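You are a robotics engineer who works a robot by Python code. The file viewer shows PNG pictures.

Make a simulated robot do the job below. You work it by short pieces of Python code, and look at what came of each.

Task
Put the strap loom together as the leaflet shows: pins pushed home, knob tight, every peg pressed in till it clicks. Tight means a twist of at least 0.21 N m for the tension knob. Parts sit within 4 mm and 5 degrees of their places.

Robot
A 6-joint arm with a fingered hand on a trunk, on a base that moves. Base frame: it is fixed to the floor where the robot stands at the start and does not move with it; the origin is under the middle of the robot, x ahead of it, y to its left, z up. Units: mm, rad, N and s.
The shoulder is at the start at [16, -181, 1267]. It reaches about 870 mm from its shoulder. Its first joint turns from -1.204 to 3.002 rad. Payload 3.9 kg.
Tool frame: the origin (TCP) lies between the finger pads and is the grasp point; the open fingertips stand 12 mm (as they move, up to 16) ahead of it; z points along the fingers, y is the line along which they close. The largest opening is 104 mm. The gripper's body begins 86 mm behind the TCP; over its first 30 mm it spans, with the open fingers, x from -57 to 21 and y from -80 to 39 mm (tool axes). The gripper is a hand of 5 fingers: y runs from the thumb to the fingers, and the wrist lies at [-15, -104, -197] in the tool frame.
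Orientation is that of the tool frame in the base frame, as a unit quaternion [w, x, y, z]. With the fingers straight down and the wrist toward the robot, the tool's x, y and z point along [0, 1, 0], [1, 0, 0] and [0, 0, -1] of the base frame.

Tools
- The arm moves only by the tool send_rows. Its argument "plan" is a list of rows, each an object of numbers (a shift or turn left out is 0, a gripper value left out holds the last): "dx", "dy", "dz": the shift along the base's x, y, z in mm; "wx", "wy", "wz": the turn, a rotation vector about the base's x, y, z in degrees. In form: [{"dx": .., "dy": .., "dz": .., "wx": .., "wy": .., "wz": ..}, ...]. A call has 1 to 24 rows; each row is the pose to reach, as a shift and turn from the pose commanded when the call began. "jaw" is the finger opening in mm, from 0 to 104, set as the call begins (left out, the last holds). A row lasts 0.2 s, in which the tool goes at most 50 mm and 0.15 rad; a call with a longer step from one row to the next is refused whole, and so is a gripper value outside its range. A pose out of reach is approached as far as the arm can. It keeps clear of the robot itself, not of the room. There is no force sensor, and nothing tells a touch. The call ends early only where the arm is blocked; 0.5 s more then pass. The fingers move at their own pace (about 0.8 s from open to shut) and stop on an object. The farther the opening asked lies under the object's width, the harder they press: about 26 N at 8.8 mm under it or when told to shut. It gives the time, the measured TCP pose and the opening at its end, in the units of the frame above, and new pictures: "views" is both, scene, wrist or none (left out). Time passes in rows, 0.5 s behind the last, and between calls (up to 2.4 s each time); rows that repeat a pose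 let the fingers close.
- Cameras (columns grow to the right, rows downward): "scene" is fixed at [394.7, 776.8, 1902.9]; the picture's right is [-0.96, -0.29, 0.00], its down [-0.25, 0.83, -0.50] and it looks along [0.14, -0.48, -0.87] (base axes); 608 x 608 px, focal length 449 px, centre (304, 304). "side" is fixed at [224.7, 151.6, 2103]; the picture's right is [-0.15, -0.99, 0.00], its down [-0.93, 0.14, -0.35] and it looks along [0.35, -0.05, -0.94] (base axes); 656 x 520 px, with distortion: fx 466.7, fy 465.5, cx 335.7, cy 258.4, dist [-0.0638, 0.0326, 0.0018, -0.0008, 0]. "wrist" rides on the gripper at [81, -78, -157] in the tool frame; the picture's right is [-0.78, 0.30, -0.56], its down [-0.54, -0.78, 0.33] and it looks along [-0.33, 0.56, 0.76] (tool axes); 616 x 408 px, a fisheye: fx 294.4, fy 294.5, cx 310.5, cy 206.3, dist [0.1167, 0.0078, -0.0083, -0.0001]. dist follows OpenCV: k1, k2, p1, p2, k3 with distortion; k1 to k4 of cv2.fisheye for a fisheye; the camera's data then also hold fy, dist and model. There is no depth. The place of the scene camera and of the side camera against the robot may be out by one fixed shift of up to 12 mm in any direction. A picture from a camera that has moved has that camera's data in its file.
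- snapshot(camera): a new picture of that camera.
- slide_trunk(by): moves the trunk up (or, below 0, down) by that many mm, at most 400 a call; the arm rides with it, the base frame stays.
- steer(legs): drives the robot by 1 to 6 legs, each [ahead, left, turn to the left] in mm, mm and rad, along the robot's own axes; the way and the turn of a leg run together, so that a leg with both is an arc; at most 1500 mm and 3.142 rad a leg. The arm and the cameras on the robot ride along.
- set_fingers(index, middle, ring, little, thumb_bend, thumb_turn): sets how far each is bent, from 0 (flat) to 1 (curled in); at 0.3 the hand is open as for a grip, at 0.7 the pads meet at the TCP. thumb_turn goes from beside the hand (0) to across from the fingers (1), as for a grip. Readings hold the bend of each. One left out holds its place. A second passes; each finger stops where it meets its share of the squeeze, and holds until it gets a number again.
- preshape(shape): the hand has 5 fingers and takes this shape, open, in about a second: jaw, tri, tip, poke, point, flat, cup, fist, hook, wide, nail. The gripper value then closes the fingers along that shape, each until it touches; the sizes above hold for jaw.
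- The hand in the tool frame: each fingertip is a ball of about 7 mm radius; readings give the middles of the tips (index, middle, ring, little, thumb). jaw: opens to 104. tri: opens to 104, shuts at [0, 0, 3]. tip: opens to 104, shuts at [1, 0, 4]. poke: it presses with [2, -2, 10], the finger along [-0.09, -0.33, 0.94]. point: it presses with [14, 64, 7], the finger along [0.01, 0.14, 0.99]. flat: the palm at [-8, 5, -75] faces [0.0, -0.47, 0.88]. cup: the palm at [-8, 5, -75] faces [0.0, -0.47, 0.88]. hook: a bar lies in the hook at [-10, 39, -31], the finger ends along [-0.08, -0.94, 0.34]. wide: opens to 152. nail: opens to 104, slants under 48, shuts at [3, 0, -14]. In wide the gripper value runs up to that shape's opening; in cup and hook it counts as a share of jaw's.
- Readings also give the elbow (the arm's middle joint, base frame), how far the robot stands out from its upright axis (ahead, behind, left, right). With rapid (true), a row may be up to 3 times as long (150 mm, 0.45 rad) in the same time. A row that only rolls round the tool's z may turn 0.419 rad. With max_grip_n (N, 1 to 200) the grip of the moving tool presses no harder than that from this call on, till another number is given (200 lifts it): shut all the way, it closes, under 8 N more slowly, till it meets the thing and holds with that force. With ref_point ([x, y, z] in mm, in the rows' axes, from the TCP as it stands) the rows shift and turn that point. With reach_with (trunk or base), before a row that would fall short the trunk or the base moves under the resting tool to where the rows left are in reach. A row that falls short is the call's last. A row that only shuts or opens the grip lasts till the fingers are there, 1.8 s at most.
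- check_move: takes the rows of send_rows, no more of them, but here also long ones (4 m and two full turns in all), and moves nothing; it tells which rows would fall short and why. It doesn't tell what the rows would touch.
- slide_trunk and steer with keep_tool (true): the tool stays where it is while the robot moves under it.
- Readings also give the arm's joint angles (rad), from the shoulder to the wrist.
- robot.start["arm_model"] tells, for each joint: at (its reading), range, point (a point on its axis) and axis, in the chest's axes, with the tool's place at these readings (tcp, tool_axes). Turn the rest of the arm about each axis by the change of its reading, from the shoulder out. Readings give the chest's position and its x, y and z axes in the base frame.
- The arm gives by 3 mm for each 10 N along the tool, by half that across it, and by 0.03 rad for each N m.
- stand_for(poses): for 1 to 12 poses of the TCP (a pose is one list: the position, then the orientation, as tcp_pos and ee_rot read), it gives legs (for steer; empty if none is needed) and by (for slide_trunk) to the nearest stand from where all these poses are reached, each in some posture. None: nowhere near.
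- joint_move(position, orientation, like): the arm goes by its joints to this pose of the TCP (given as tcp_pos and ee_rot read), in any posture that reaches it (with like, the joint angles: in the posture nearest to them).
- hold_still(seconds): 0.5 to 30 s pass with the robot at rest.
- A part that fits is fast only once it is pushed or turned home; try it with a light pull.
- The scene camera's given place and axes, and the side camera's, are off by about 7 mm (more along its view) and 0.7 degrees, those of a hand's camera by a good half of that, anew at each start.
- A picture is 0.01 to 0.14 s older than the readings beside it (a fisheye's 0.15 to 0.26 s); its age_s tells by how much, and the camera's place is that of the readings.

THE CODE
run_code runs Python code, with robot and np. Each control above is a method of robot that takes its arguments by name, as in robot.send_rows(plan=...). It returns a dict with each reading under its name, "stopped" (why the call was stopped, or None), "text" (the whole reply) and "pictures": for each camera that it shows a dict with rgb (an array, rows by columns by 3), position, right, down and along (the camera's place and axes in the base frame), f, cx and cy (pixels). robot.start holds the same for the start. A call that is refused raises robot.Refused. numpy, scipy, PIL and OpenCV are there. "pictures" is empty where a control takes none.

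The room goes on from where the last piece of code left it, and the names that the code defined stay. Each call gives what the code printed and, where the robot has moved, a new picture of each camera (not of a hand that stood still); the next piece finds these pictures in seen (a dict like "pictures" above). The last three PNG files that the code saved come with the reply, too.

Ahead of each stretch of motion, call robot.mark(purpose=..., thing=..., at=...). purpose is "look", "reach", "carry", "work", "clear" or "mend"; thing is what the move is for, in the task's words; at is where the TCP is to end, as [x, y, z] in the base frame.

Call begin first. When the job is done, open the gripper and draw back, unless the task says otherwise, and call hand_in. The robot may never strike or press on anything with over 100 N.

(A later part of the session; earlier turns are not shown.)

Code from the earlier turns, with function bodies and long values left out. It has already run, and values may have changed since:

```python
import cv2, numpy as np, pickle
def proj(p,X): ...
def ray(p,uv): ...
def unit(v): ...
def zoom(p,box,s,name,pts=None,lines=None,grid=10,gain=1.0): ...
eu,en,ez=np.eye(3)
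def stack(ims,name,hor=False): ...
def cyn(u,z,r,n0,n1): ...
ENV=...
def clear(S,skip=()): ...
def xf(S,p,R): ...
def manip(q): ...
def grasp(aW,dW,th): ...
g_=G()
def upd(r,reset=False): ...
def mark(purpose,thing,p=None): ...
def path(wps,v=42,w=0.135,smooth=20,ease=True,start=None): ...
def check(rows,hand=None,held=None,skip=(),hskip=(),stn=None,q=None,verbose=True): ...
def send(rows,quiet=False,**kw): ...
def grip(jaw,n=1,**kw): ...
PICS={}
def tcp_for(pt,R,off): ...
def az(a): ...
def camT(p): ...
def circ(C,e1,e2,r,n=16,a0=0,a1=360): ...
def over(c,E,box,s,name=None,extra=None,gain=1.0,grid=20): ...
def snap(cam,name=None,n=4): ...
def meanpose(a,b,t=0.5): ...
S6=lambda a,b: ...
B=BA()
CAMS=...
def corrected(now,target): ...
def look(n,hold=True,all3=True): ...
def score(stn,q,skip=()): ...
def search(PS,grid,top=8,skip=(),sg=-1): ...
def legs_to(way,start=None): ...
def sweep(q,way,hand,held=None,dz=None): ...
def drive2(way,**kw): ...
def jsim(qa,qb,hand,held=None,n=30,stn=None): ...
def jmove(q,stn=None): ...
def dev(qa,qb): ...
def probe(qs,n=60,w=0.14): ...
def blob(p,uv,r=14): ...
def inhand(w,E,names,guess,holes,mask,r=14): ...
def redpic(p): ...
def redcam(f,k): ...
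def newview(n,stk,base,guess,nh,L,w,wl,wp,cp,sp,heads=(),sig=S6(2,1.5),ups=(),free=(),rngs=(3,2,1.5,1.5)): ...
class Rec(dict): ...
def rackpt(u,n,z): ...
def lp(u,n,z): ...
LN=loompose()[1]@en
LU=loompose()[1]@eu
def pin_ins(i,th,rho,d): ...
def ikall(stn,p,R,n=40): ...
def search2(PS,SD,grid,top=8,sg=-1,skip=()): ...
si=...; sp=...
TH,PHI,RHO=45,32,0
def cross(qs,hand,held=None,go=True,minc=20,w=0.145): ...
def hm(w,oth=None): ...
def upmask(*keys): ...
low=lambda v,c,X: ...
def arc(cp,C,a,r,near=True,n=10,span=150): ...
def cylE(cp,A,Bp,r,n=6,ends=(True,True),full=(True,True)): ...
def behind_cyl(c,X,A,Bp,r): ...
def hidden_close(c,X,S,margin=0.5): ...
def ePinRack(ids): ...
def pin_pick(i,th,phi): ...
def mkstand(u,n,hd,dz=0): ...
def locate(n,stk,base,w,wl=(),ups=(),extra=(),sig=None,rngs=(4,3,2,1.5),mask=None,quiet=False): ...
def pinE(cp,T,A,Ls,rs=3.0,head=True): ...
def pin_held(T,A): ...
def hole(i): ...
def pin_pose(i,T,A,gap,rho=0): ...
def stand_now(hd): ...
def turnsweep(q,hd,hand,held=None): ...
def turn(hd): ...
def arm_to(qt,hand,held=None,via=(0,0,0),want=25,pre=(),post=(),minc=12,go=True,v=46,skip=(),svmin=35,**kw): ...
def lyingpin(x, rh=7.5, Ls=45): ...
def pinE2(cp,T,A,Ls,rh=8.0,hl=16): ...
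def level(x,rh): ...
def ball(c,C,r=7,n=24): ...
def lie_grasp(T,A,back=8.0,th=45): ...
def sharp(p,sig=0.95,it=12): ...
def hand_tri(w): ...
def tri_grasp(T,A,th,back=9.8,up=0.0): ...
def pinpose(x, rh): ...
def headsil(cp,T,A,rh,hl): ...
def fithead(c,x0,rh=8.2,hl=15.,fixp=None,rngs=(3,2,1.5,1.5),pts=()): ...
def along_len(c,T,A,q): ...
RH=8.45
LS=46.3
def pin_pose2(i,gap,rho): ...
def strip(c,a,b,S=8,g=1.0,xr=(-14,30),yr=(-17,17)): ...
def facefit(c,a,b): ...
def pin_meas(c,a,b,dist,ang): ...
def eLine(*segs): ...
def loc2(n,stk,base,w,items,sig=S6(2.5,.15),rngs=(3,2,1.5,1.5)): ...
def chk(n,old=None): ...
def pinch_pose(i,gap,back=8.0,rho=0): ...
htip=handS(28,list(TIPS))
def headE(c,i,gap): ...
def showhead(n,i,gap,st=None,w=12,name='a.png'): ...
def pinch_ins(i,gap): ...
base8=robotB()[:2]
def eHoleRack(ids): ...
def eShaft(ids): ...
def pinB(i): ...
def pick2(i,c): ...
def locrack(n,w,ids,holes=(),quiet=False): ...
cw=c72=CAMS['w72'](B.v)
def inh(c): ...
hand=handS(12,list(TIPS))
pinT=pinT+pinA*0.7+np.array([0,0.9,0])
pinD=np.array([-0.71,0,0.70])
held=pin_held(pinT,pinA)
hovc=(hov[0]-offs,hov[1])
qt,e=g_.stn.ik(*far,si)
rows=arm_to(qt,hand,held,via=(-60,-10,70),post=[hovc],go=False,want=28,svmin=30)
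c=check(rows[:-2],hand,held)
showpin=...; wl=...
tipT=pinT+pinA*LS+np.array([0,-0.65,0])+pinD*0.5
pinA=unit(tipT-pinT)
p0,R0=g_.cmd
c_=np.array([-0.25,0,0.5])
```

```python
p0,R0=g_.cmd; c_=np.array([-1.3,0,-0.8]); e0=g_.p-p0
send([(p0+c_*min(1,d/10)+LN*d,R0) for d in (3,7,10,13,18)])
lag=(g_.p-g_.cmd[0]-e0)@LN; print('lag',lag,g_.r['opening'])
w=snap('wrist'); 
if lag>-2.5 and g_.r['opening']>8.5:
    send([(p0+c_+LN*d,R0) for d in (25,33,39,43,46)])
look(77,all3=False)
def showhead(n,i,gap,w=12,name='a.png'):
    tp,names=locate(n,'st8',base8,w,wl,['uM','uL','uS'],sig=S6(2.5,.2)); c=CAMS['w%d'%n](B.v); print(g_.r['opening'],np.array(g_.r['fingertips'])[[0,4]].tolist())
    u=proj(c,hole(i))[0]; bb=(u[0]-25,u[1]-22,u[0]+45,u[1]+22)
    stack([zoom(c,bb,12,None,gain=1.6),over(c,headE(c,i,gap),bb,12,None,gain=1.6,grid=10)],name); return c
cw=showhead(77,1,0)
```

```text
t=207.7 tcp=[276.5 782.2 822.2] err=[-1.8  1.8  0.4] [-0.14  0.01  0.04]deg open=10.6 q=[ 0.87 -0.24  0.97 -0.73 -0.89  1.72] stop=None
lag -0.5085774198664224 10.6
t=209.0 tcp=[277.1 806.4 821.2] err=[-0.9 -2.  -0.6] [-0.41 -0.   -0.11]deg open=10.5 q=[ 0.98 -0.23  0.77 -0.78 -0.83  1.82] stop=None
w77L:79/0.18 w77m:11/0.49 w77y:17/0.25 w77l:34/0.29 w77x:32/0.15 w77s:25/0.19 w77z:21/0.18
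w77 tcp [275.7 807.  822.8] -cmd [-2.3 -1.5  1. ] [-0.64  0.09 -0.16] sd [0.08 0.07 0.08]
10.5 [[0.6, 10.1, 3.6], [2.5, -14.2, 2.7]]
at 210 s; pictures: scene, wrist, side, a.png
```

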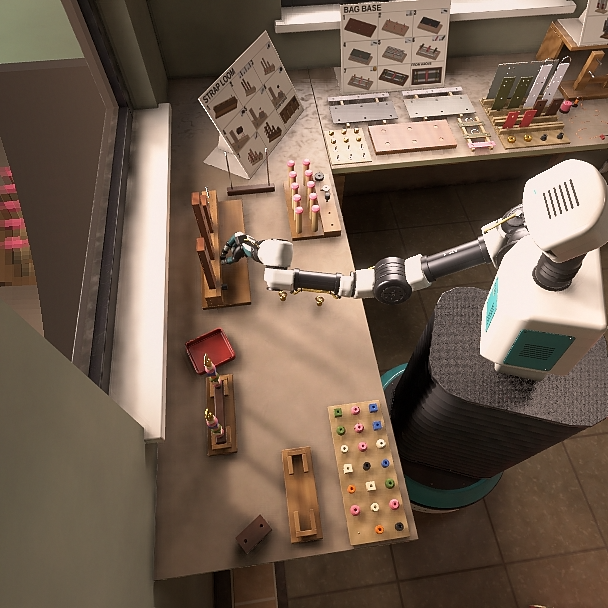

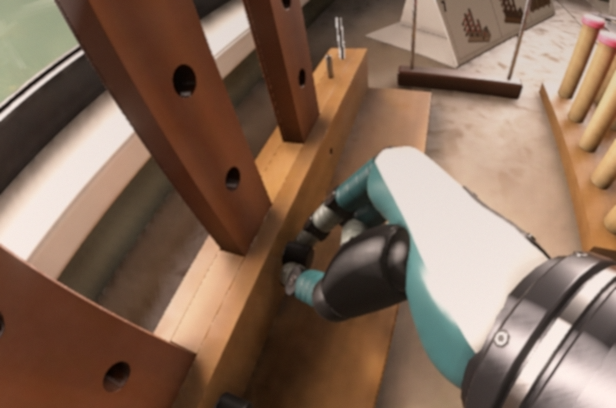

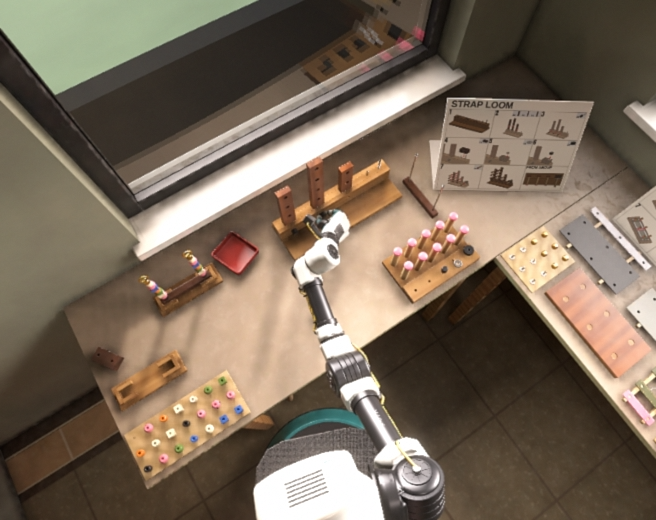

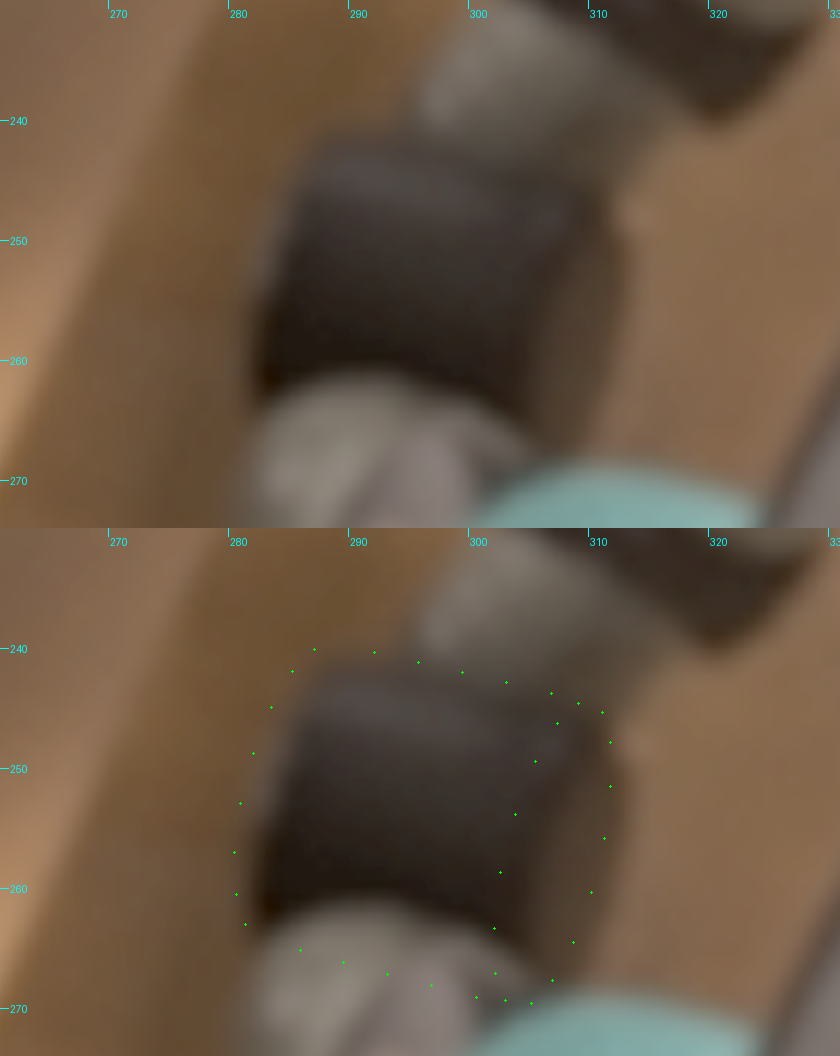

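```python
p0,R0=g_.cmd
send([(p0+LN*2+ez*1.2,R0),(p0+LN*2+ez*1.5,R0),(p0-LN*2+ez*1.5,R0)]); mark('clear','pin',g_.p-LN*20); grip(28); look(78,all3=False); cw=showhead(78,1,0,w=28)
```

```text
t=210.4 tcp=[276.2 807.2 823.5] err=[-1.8  0.7  0.2] [-0.57 -0.04 -0.27]deg open=10.5 q=[ 0.97 -0.23  0.78 -0.78 -0.84  1.81] stop=None
t=211.8 tcp=[276.5 808.3 824.6] err=[-1.5  1.8  1.3] [-0.25  0.03  0.05]deg open=32.8 q=[ 0.97 -0.23  0.79 -0.78 -0.83  1.81] stop=None
w78L:79/0.15 w78m:13/0.76 w78y:21/0.25 w78l:34/0.24 w78x:32/0.24 w78s:24/0.22 w78z:22/0.29
w78 tcp [274.5 807.6 825.2] -cmd [-3.5  1.2  1.9] [-0.41  0.09  0.07] sd [0.08 0.07 0.07]
29.0 [[0.1, 21.1, 4.3], [0.4, -22.4, 2.8]]
at 212 s; pictures: scene, wrist, side, a.png
```

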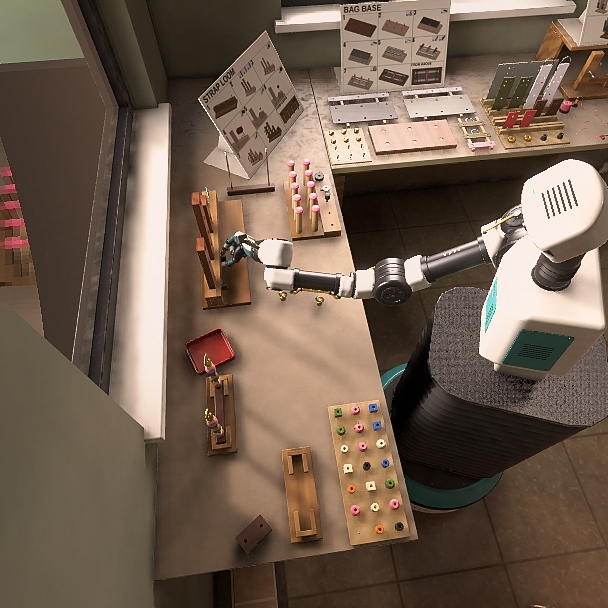

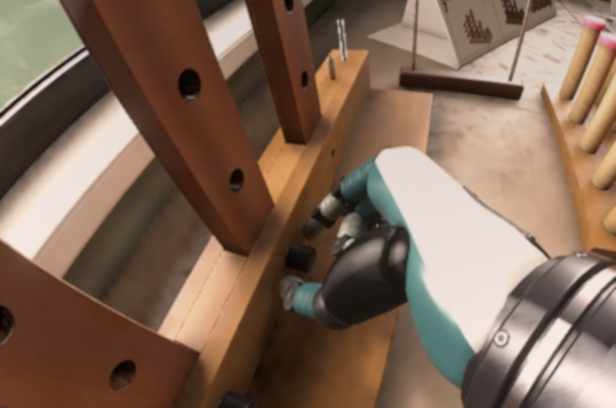

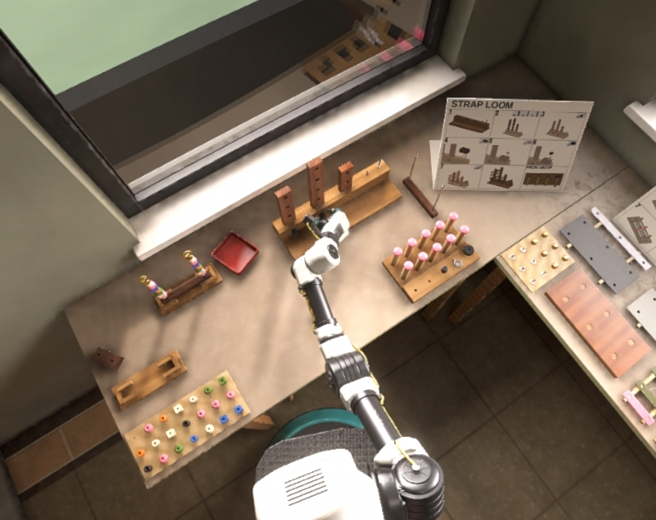

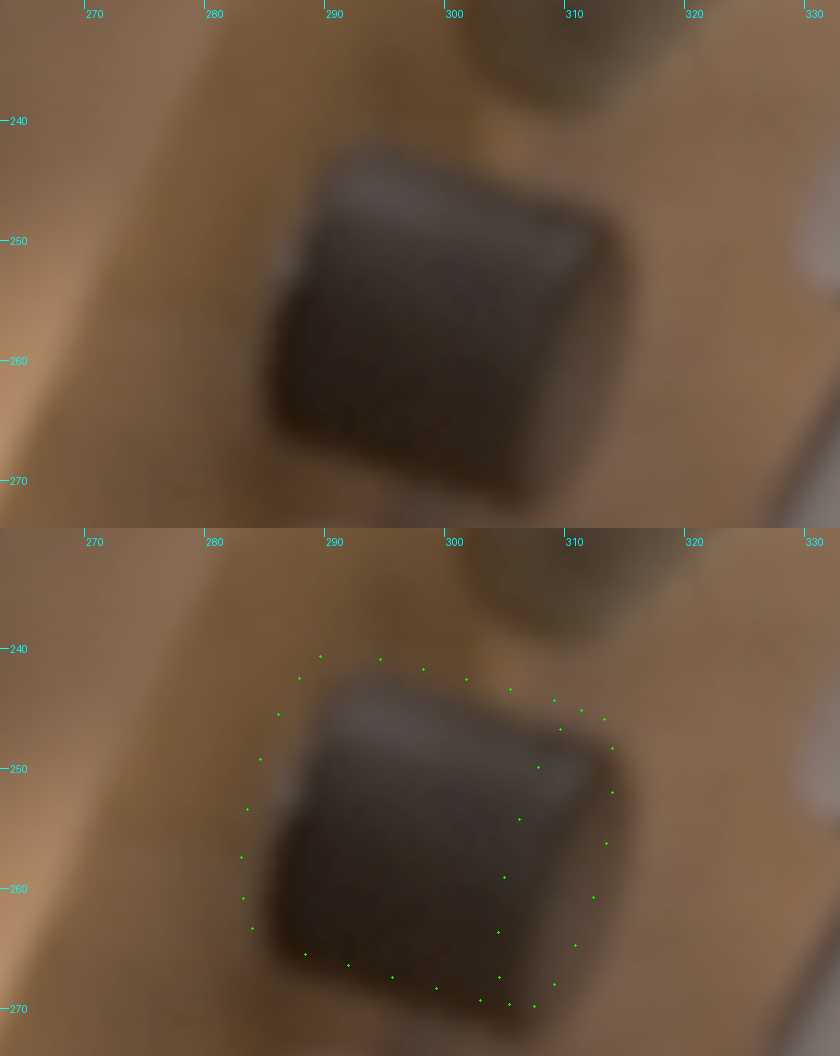

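```python
now=cw['tcpc']; beh=corrected(now,pinch_pose(1,0,back=27.5)); prs=corrected(now,pinch_pose(1,0,back=20.5))
mark('work','pin',pinch_pose(1,0,back=23.5)[0]); send(path([beh],v=12,smooth=0)); e0=g_.p-g_.cmd[0]
send([beh,beh,meanpose(beh,prs,0.5),prs],jaw=0,max_grip_n=8); print('lag',(g_.p-g_.cmd[0]-e0)@LN); look(79,all3=False); cw=showhead(79,1,0,w=0)
```

```text
t=213.1 tcp=[278.1 789.4 823.4] err=[-1.7  2.   0.4] [ 0.13  0.21 -0.05]deg open=28.9 q=[ 0.91 -0.24  0.89 -0.79 -0.89  1.81] stop=None
t=215.5 tcp=[278.5 794.3 822.6] err=[-1.2 -0.1 -0.4] [ 0.13  0.21 -0.05]deg open=0.0 q=[ 0.94 -0.24  0.85 -0.8  -0.88  1.83] stop=None
lag -2.154354086473999
w79L:78/0.16 w79m:10/0.43 w79y:16/0.29 w79l:35/0.27 w79x:30/0.15 w79s:25/0.23 w79z:22/0.28
w79 tcp [280.2 791.  821.3] -cmd [ 0.5 -3.4 -1.7] [-0.46  0.4  -0.4 ] sd [0.08 0.08 0.08]
0.0 [[7.3, 2.1, 4.0], [1.9, -6.2, 3.1]]
at 217 s; pictures: scene, wrist, side, a.png
```

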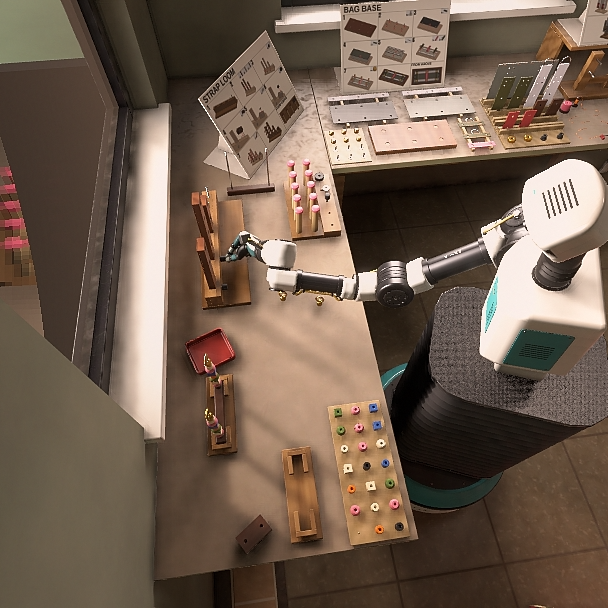

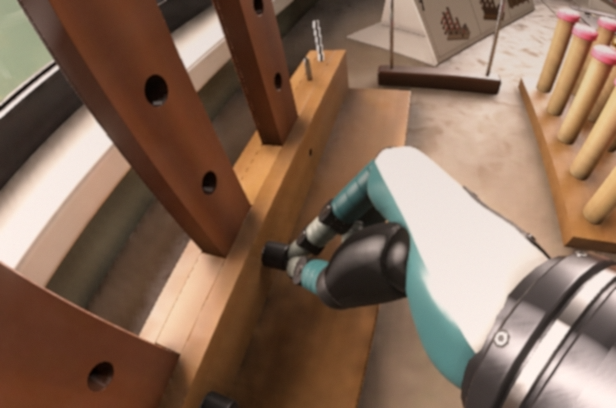

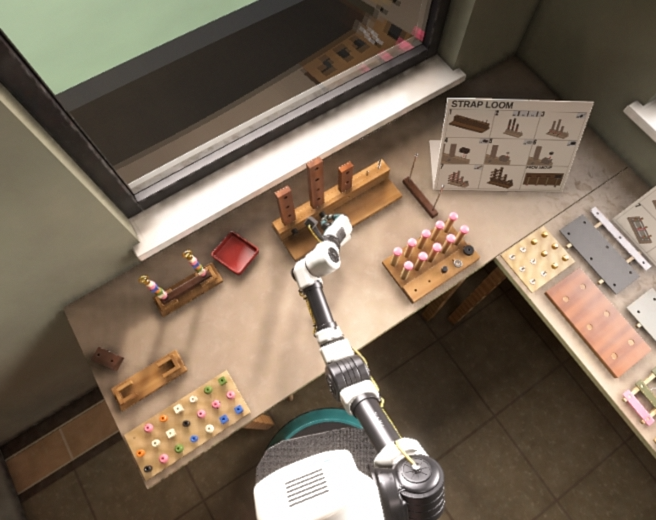

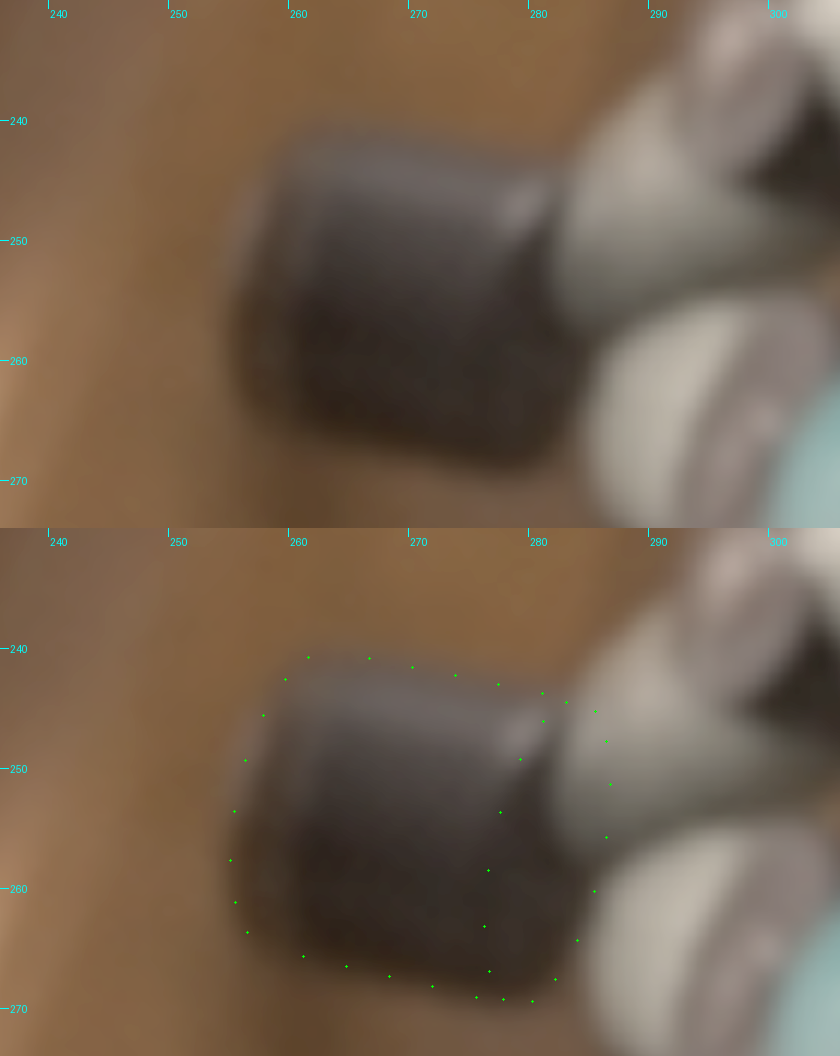

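```python
ENV['hd1']=cyn(hole(1)[0],hole(1)[2],8.5,hole(1)[1]-15,hole(1)[1])
upd(g_.r); Gp=pick2(2,c72); offs=np.array([-3.4,1.7,1.2]); prep=(Gp[0]-offs+np.array([0,-3,40]),Gp[1]); qp,e=g_.stn.ik(*prep,sp); print(qp,e,manip(qp))
p0,R0=g_.cmd; pre=[(p0-LN*16+ez*6,R0)]
for via in ((-60,-10,70),(0,0,110)):
    rows=arm_to(qp,htip,via=via,pre=pre,go=False,want=28,svmin=30,skip=('hd1',)); print(np.array([r[0] for r in rows[::3]]).round().tolist()); print([round(clear(xf(htip,*r))[0]) for r in rows])
```

```text
[ 0.09  1.17  1.99  0.93 -0.74 -0.73] 0.0012271136810660492 -33.65374075066907
rows=28 ikerr=0.0 marg=0.15 sv=-107..-33 dq=0.17 arm=(50.1, 'ring2', 0) hand=(21.7, 'pgh01', 40, 27) held=(1000000000.0,) qend=[ 0.11  1.14  1.99  0.93 -0.77 -0.75]
[[284.0, 774.0, 838.0], [327.0, 691.0, 927.0], [358.0, 579.0, 955.0], [372.0, 529.0, 947.0], [382.0, 496.0, 934.0], [392.0, 471.0, 918.0], [404.0, 452.0, 902.0], [421.0, 442.0, 888.0], [447.0, 449.0, 879.0], [475.0, 466.0, 879.0]]
[22, 54, 58, 41, 30, 26, 28, 30, 36, 38, 34, 31, 28, 26, 25, 25, 27, 29, 30, 30, 30, 30, 30, 30, 28, 25, 22, 22]
rows=22 ikerr=0.0 marg=0.17 sv=-88..-31 dq=0.20 arm=(48.0, 'ring2', 0) hand=(21.7, 'pgh01', 40, 21) held=(1000000000.0,) qend=[ 0.11  1.14  1.99  0.93 -0.77 -0.75]
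[[286.0, 776.0, 840.0], [368.0, 708.0, 920.0], [439.0, 611.0, 948.0], [470.0, 548.0, 952.0], [486.0, 506.0, 948.0], [494.0, 478.0, 936.0], [495.0, 461.0, 913.0], [475.0, 466.0, 879.0]]
[21, 53, 52, 32, 35, 26, 35, 29, 33, 30, 28, 27, 30, 37, 39, 35, 31, 28, 26, 24, 26, 22]
at 217 s; pictures: none, as the robot has not moved
```

```python
mark('reach','pin',Gp[0]); send(rows,jaw=28,max_grip_n=200); look(80,all3=False)
def locrack(n,w,ids,holes=(),quiet=False):
    ex=([('N',ePinRack(ids),1.0)] if ids else [])+([('O',eHoleRack(holes),1.0)] if holes else [])
    return locate(n,'st8',base8,w,['bf','pf','h2'],['uL','uS'],extra=ex,sig=S6(1.0,.15))
tp,names=locrack(80,28,[2],[0,1]); cw=CAMS['w80'](B.v); print(B.v['dw80'][:3],g_.r['fingertips'][0],g_.r['fingertips'][4])
B.draw(names,(130,0,520,408),2.6,'b.png',gain=1.3)
```

```text
t=221.3 tcp=[475.1 465.9 880.5] err=[0.2 0.4 1.3] [ 0.26 -0.    0.09]deg open=29.2 q=[ 0.12  1.14  2.    0.92 -0.78 -0.74] stop=None
w80L:55/0.18 w80l:66/0.22 w80x:56/0.29 w80s:38/0.21 w80z:28/0.30 w80N:30/0.33 w80O:24/0.18
w80 tcp [472.5 466.1 882.3] -cmd [-2.4  0.6  3.1] [ 0.21 -0.   -0.11] sd [0.17 0.29 0.23]
[-0.17 -0.09  0.02] [0.3, 21.5, 3.6] [-0.5, -21.3, 2.7]
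at 222 s; pictures: scene, wrist, side, b.png
```

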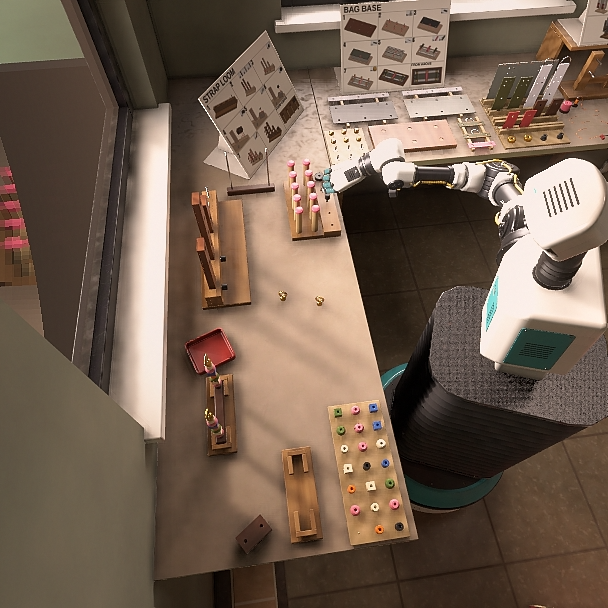

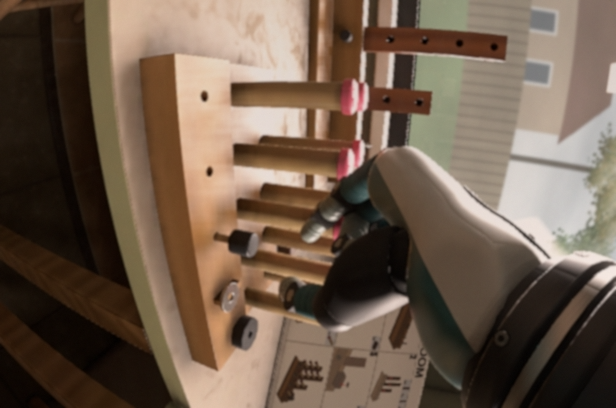

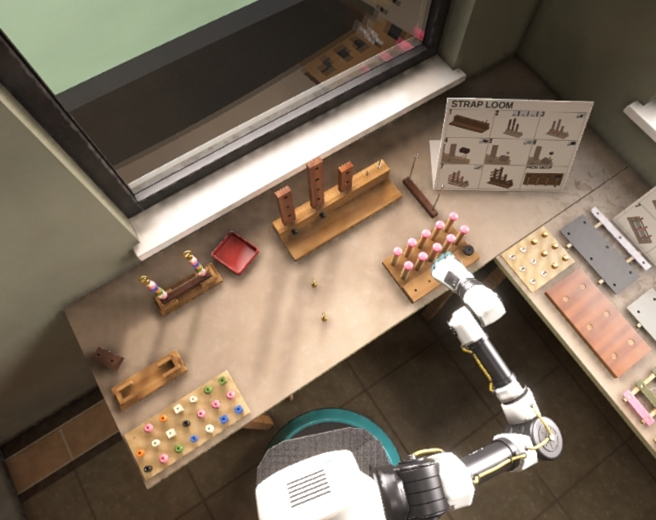

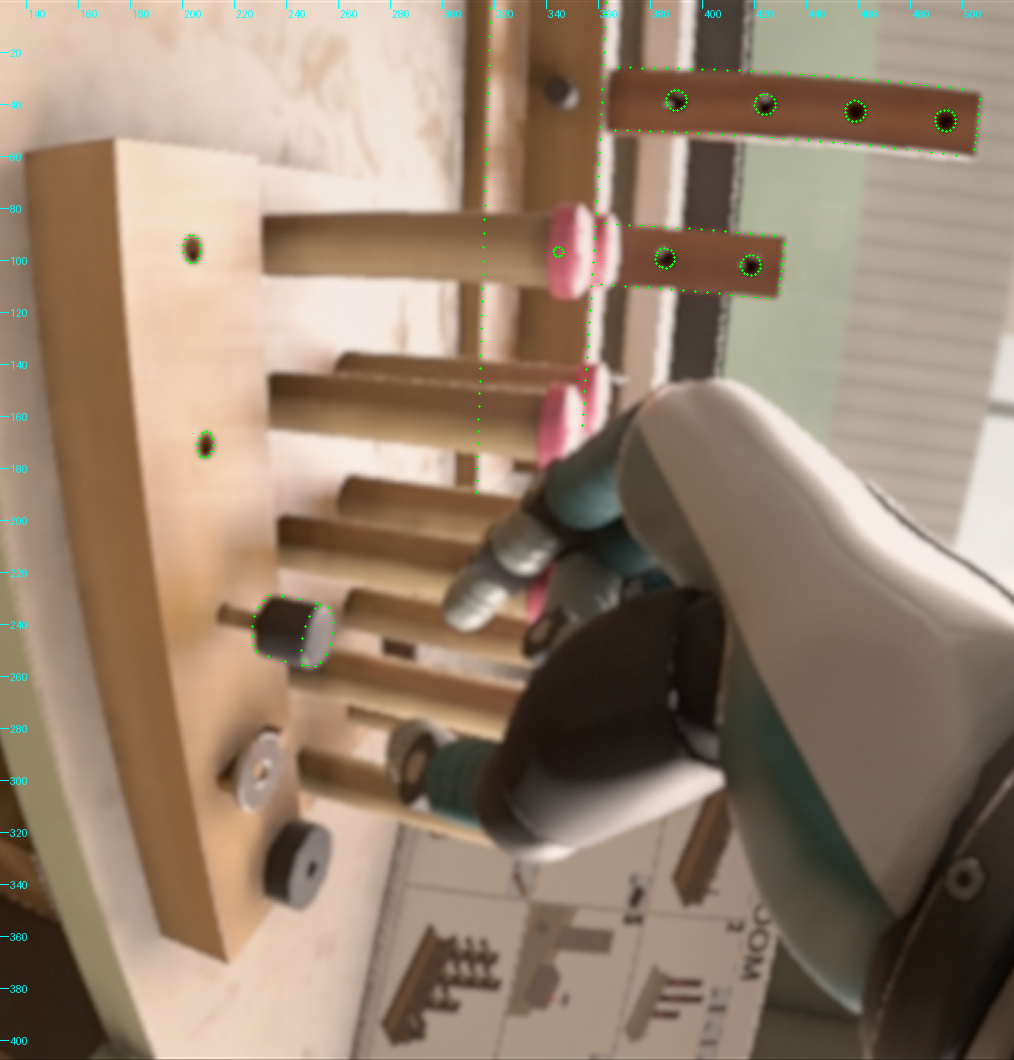

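```python
def pick2(i,c,back=10.8):
    R=grasp(-ez,az(PHI),TH); T=pinB(i); T=T+unit(T-c['position'])*0.8
    return tcp_for(T+ez*back,R,[0.8,-0.9,3.35]),R
Gp=pick2(2,cw); tgt=corrected(cw['tcpc'],Gp); tgt=(tgt[0]+np.array([-0.3,-0.2,0.3]),tgt[1])
rows=path([(tgt[0]+ez*18,tgt[1]),tgt],v=14,smooth=4); check(rows,htip,skip=('pin3',)); send(rows); look(81,all3=False); snap('wrist','w81',n=10)
tp,names=locrack(81,28,[2],[0,1]); cw=CAMS['w81'](B.v); print('off',tp[0]-Gp[0],'in tool',tp[1].T@(Gp[0]-tp[0]),B.v['dw81'][:3])
B.draw(names,(235,200,345,360),6.5,'a.png',gain=1.3)
```

```text
rows=4 ikerr=0.0 marg=0.54 sv=-55..-43 dq=0.05 arm=(165.8, 'rack', 3) hand=(10.4, 'pgh02', 83, 2) held=(1000000000.0,) qend=[ 0.13  0.98  1.93  0.88 -0.81 -0.87]
t=223.0 tcp=[473.4 469.3 840.1] err=[0.2 2.2 1.5] [-0.32  0.2  -0.06]deg open=29.2 q=[ 0.14  0.98  1.95  0.87 -0.82 -0.85] stop=None
w81L:53/0.23 w81l:66/0.26 w81x:62/0.27 w81s:31/0.14 w81z:24/0.19 w81N:20/0.16 w81O:24/0.13
w81 tcp [469.5 469.3 841.3] -cmd [-3.7  2.2  2.6] [-0.15  0.16 -0.23] sd [0.16 0.34 0.18]
off [-1.65  1.36 -0.17] in tool [-0.6  -2.03  0.37] [-0.17  0.43  0.15]
at 224 s; pictures: scene, wrist, side, a.png
```

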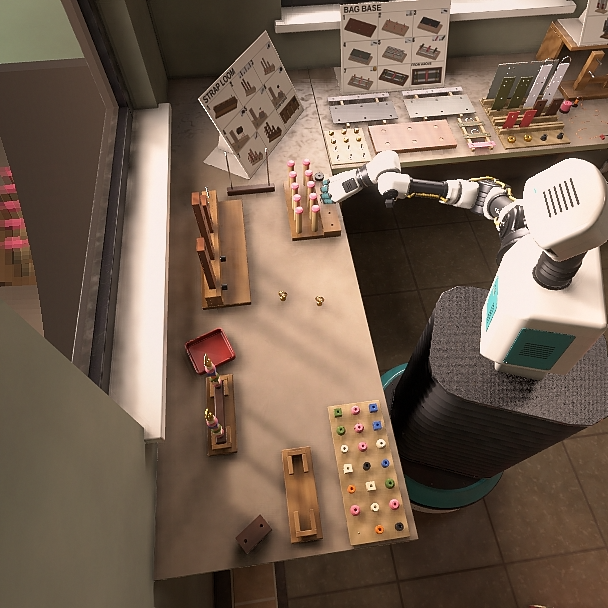

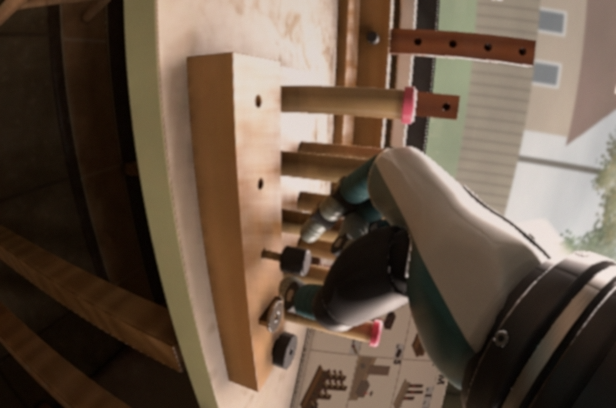

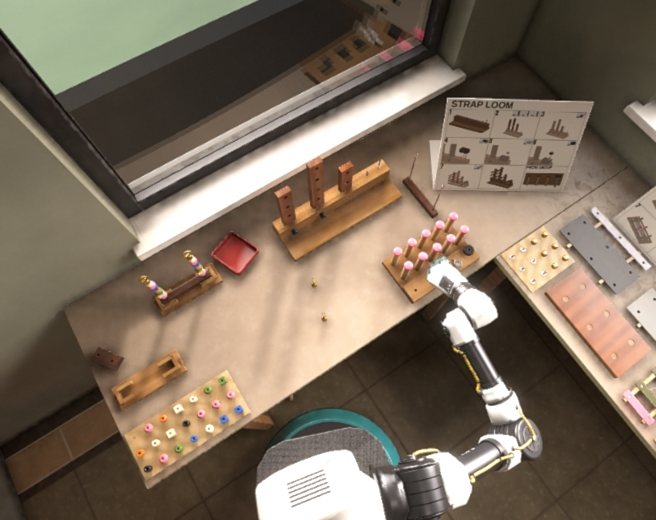

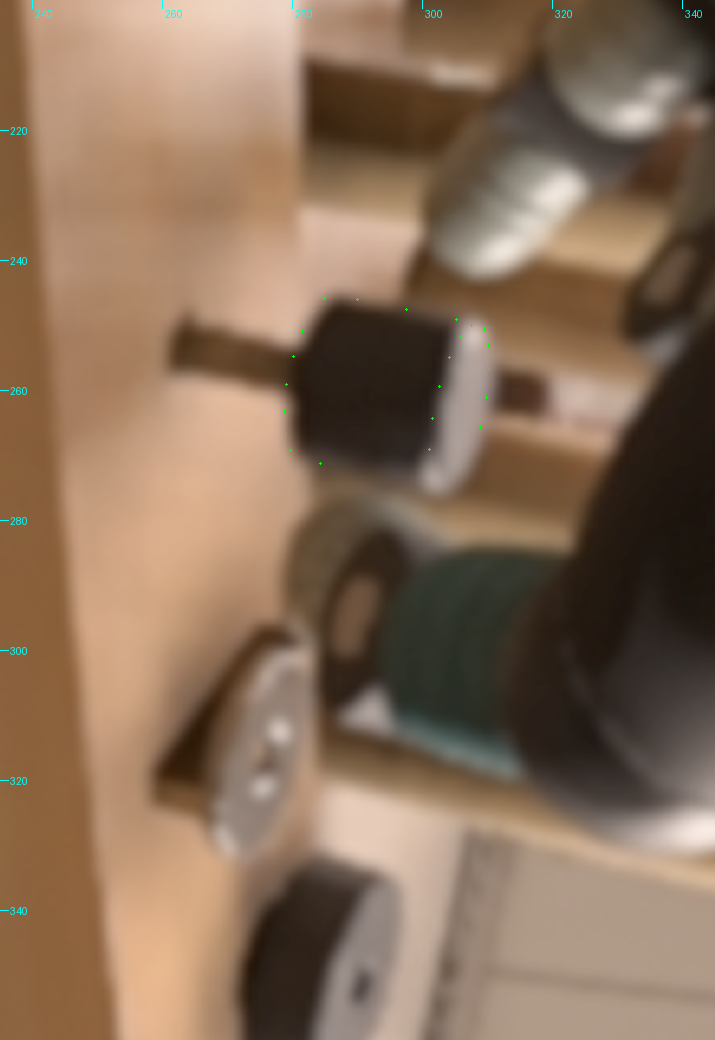

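```python
p0,R0=g_.cmd; send([(p0+R0@np.array([-0.6,-2.7,0.5]),R0)]); grip(0,max_grip_n=16); look(82,all3=False); snap('wrist','w82',n=10)
tp,names=locrack(82,12,[],[0,1]); cw=c82=CAMS['w82'](B.v); print(g_.r['opening'],np.array(g_.r['fingertips'])[[0,4]].tolist())
T=pinB(2); T=T+unit(T-cw['position'])*0.8; pinT=tp[1].T@(T-tp[0]); pinA=tp[1].T@-ez; print(pinT,pinA)
ENV.pop('pin3'); held=pin_held(pinT,pinA)
p0,R0=g_.cmd; mark('carry','pin',pinch_ins(2,52)[0]); rows=[(p0+ez*d,R0) for d in (6,16,27,37,43)]; check(rows,hand); send(rows); look(83,all3=False); snap('wrist','w83',n=10)
c83=camT(PICS['w83']); bb=(215,228,325,278)
stack([over(c82,inh(c82),bb,11,None,gain=1.3,grid=10),over(c83,inh(c83),bb,11,None,gain=1.3,grid=10),zoom(c83,bb,11,None,gain=1.3)],'a.png')
```

```text
t=224.1 tcp=[475.2 467.1 840.4] err=[-0.2  1.9  1.7] [-0.24  0.13 -0.04]deg open=29.2 q=[ 0.13  1.    1.94  0.88 -0.81 -0.85] stop=None
t=225.7 tcp=[474.9 467.3 840. ] err=[-0.4  2.1  1.3] [-0.09  0.14  0.01]deg open=13.9 q=[ 0.13  1.    1.94  0.88 -0.81 -0.85] stop=None
w82L:46/0.19 w82l:66/0.27 w82x:57/0.25 w82s:28/0.20 w82z:18/0.29 w82O:24/0.17
w82 tcp [472.  467.1 841.5] -cmd [-3.3  1.9  2.8] [-0.09  0.12 -0.26] sd [0.16 0.48 0.3 ]
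13.4 [[1.2, 12.3, 4.1], [0.0, -13.6, 3.3]]
[ 8.55  0.29 10.79] [0.7  0.   0.71]
rows=5 ikerr=0.0 marg=0.53 sv=-52..-38 dq=0.03 arm=(170.3, 'pgh00', 0) hand=(12.3, 'pgh02', 83, 0) held=(1000000000.0,) qend=[ 0.14  1.13  1.98  0.94 -0.8  -0.77]
t=227.7 tcp=[472.9 466.9 883.3] err=[-2.4  1.7  1.6] [-0.09  0.14  0.01]deg open=13.4 q=[ 0.14  1.13  2.    0.93 -0.81 -0.74] stop=None
at 228 s; pictures: scene, wrist, side, a.png
```

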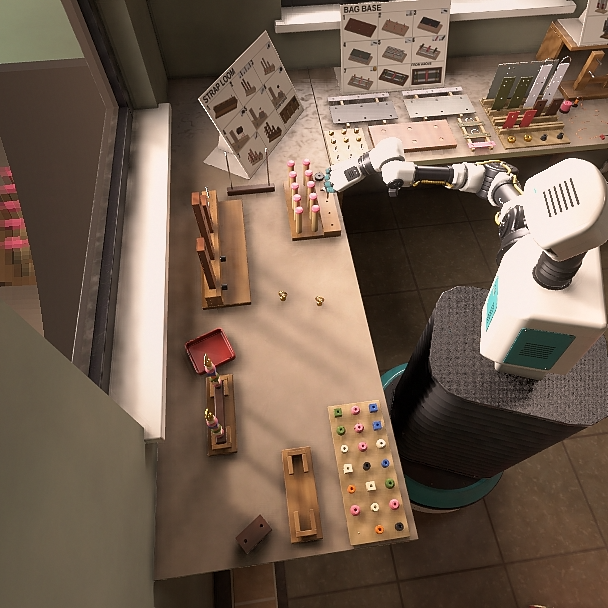

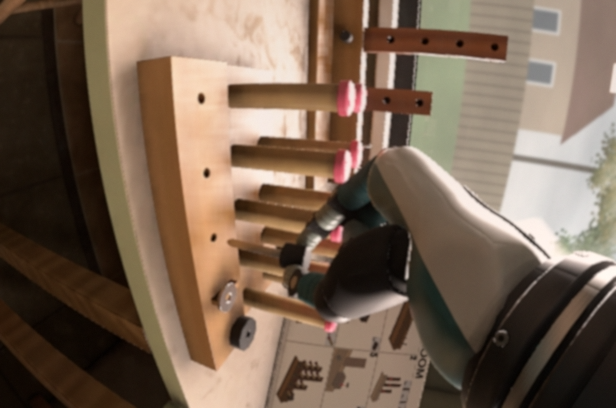

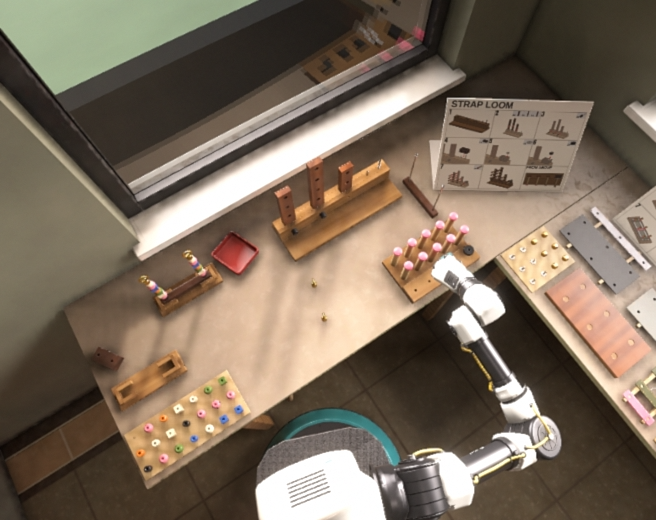

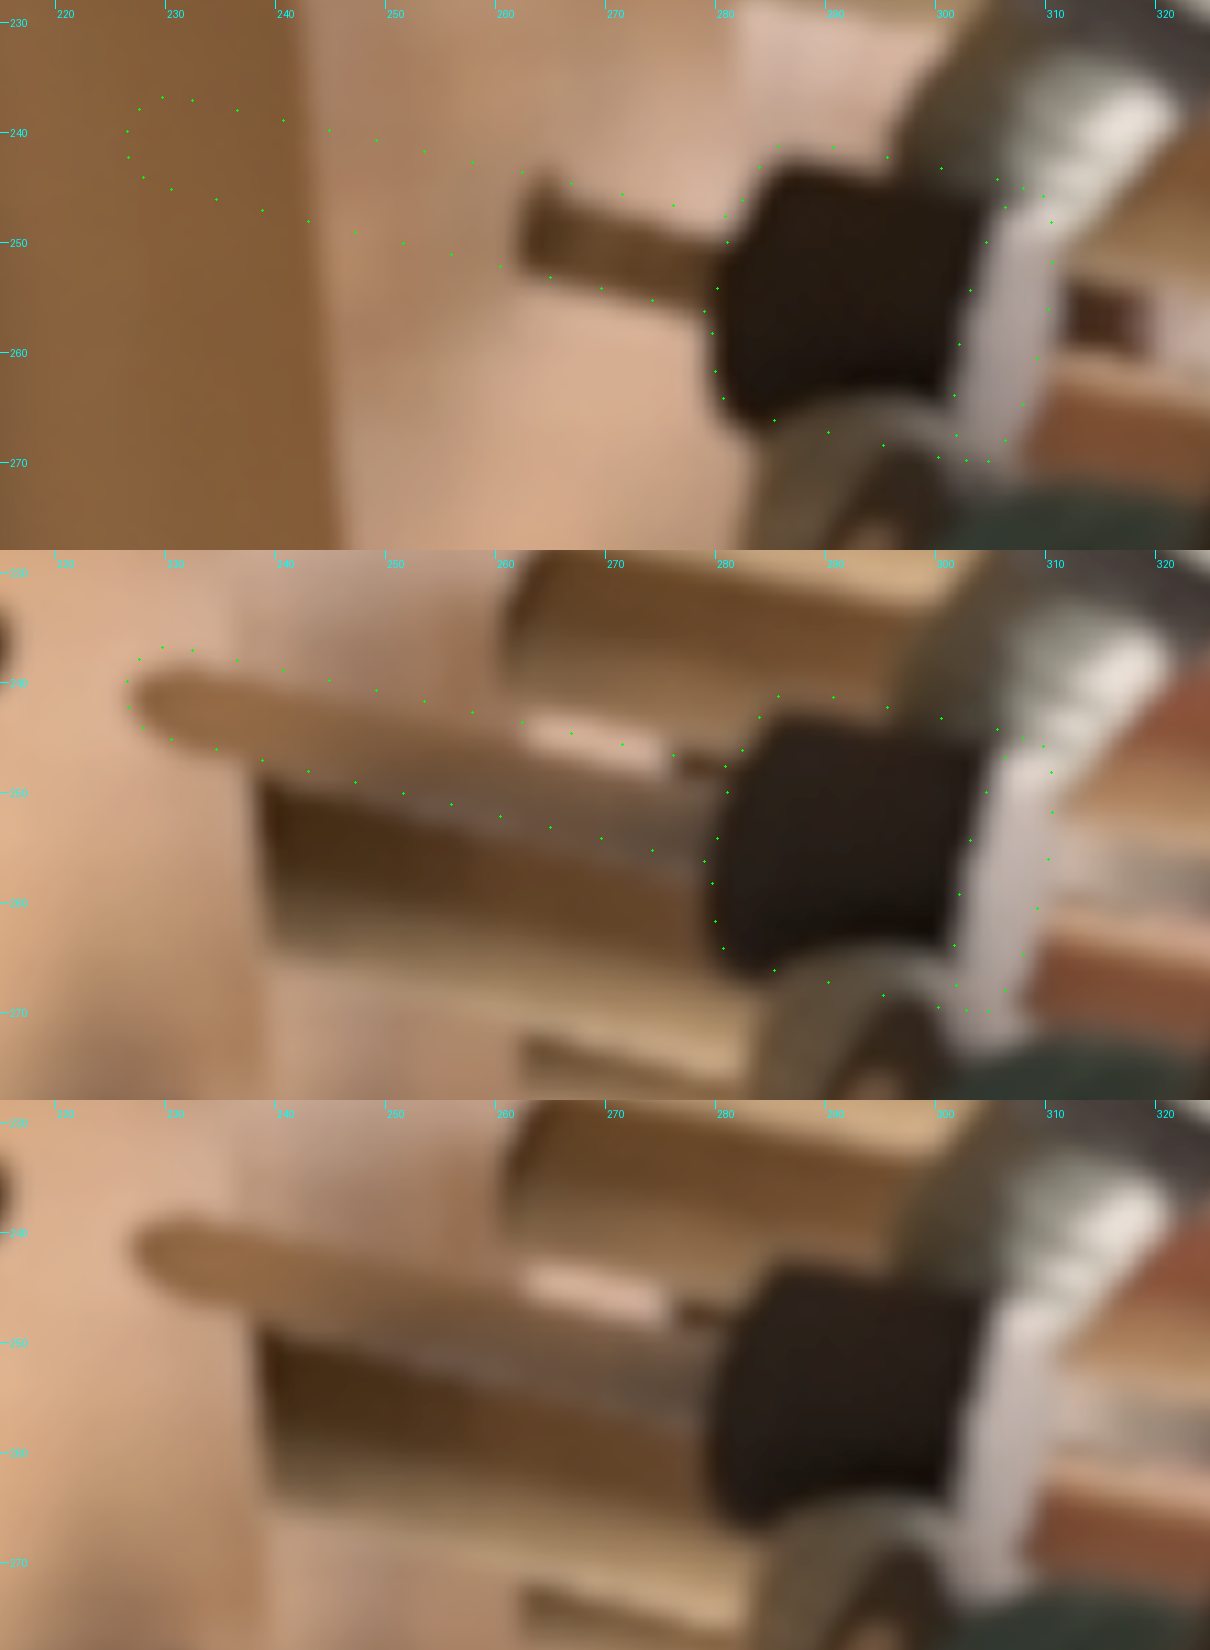

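```python
def on_ray(c,px,perp_): r=ray(c,px)[0]; return c['position']+r*((perp_-c['position']@pinD)/(r@pinD))
pd=pinT@pinD; T=on_ray(c83,(284.5,254.9),pd); 
for dp in (-1,0,1,2): print(dp,np.linalg.norm(on_ray(c83,(228.2,241.7),pd+dp)-T).round(2))
pinT=T; pinA=unit(on_ray(c83,(228.2,241.7),pd+0.5)-T); print(pinT,pinA,pd); held=pin_held(pinT,pinA)
offs=np.array([-2.6,1.9,2.6]); hov=pin_pose2(2,6,0); hovc=(hov[0]-offs,hov[1]); far=(hovc[0]-LN*22+ez*30,hov[1])
qt,e=g_.stn.ik(*far,si); print(qt,e,manip(qt)); q=qt
for gap in (6,-20,-46,-50):
    P_=pin_pose2(2,gap,0); q,e=g_.stn.ik(P_[0]-offs,P_[1],q); print(gap,round(e,2),q,round(manip(q)))
for via in ((0,20,120),(-40,0,90)):
    rows=arm_to(qt,hand,held,via=via,post=[hovc],go=False,want=28,svmin=30); print(np.array([r[0] for r in rows[::3]]).round().tolist()); print([ (round(clear(xf(held,*r))[0]),round(clear(xf(hand,*r))[0])) for r in rows])
    if via[0]==0: rowsA=rows
```

```text
-1 44.34
0 45.03
1 45.74
2 46.47
[ 8.52 -1.08 10.76] [0.69 0.02 0.72] 1.480996524183625
[ 0.86 -0.03  1.13 -0.45 -0.97  1.53] 2.6417124828765364e-05 -82.29802355054724
6 0.05 [ 0.91 -0.04  0.93 -0.52 -0.83  1.63] -69
-20 0.0 [ 1.02 -0.05  0.72 -0.58 -0.75  1.72] -58
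-46 0.01 [ 1.17 -0.06  0.4  -0.71 -0.62  1.89] -32
-50 0.01 [ 1.21 -0.05  0.32 -0.75 -0.59  1.94] -25
rows=20 ikerr=0.0 marg=0.36 sv=-103..-38 dq=0.20 arm=(48.1, 'pgh10', 19) hand=(15.8, 'plate', 90, 19) held=(6.4, 'beam', 19) qend=[ 0.91 -0.04  0.93 -0.52 -0.83  1.63]
[[490.0, 467.0, 903.0], [536.0, 476.0, 971.0], [540.0, 505.0, 983.0], [514.0, 562.0, 968.0], [461.0, 636.0, 938.0], [396.0, 705.0, 897.0], [380.0, 740.0, 840.0]]
[(29, 24), (38, 38), (30, 51), (26, 63), (25, 71), (26, 74), (28, 71), (32, 65), (28, 59), (29, 54), (40, 44), (42, 37), (54, 47), (73, 37), (94, 44), (70, 40), (48, 30), (32, 27), (19, 32), (6, 16)]
rows=21 ikerr=0.0 marg=0.36 sv=-83..-27 dq=0.22 arm=(48.1, 'pgh10', 20) hand=(15.8, 'plate', 90, 20) held=(6.4, 'beam', 20) qend=[ 0.91 -0.04  0.93 -0.52 -0.83  1.63]
[[455.0, 467.0, 900.0], [463.0, 487.0, 974.0], [503.0, 503.0, 1015.0], [536.0, 528.0, 1027.0], [544.0, 579.0, 1005.0], [496.0, 659.0, 949.0], [404.0, 722.0, 872.0]]
[(27, 22), (34, 31), (23, 48), (18, 65), (33, 80), (50, 92), (65, 100), (77, 104), (84, 107), (86, 107), (71, 104), (56, 94), (43, 72), (42, 50), (45, 39), (67, 44), (97, 38), (73, 25), (44, 19), (20, 31), (6, 16)]
at 228 s; pictures: none, as the robot has not moved
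```

```python
pinA=unit(on_ray(c83,(228.2,241.7),pd+0.9)-pinT); LS=45.7
send(rowsA); look(84); snap('wrist','w84',n=10)
wl=['bf','br','pf','pr','h2']
def showpin(n,i,bb=(212,228,322,278),w=12,name='a.png',ref='w74'):
    tp,names=locate(n,'st8',base8,w,wl,['uL','uS'],sig=S6(2.5,.2)); c=CAMS['w%d'%n](B.v); P=c['tcpc']
    T=P[0]+P[1]@pinT; A=P[1]@pinA; print('A',A.round(3),'tip rel hole',T+A*LS-hole(i),'open',g_.r['opening'],np.array(g_.r['fingertips'])[[0,4]].tolist(),'hole px',proj(c,hole(i)))
    stack([zoom(PICS[ref],bb,11,None,gain=1.6),zoom(c,bb,11,None,gain=1.6),over(c,{'p':pinE2(c['position'],T,A,LS,RH,15.2),'h':circ(hole(i),LU,ez,3.37,12)},bb,11,None,gain=1.6,grid=10)],name); return c
cw=showpin(84,2)
```

```text
t=232.7 tcp=[378.3 754.7 824.3] err=[-1.7  2.2  2.3] [-0.24  0.17  0.1 ]deg open=13.5 q=[ 0.91 -0.05  0.96 -0.51 -0.86  1.62] stop=None
w84L:74/0.14 w84l:16/0.34 w84x:16/0.10 w84s:36/0.41 w84z:32/0.34
w84 tcp [376.9 754.8 823.7] -cmd [-3.1  2.3  1.7] [-0.34  0.35  0.14] sd [0.1  0.09 0.12]
A [-0.01  1.   -0.01] tip rel hole [-0.37 -6.26 -1.61] open 13.5 [[1.2, 12.3, 4.1], [-0.7, -14.2, 2.0]] hole px [[220.61 238.33]]
at 233 s; pictures: scene, wrist, side, a.png
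```

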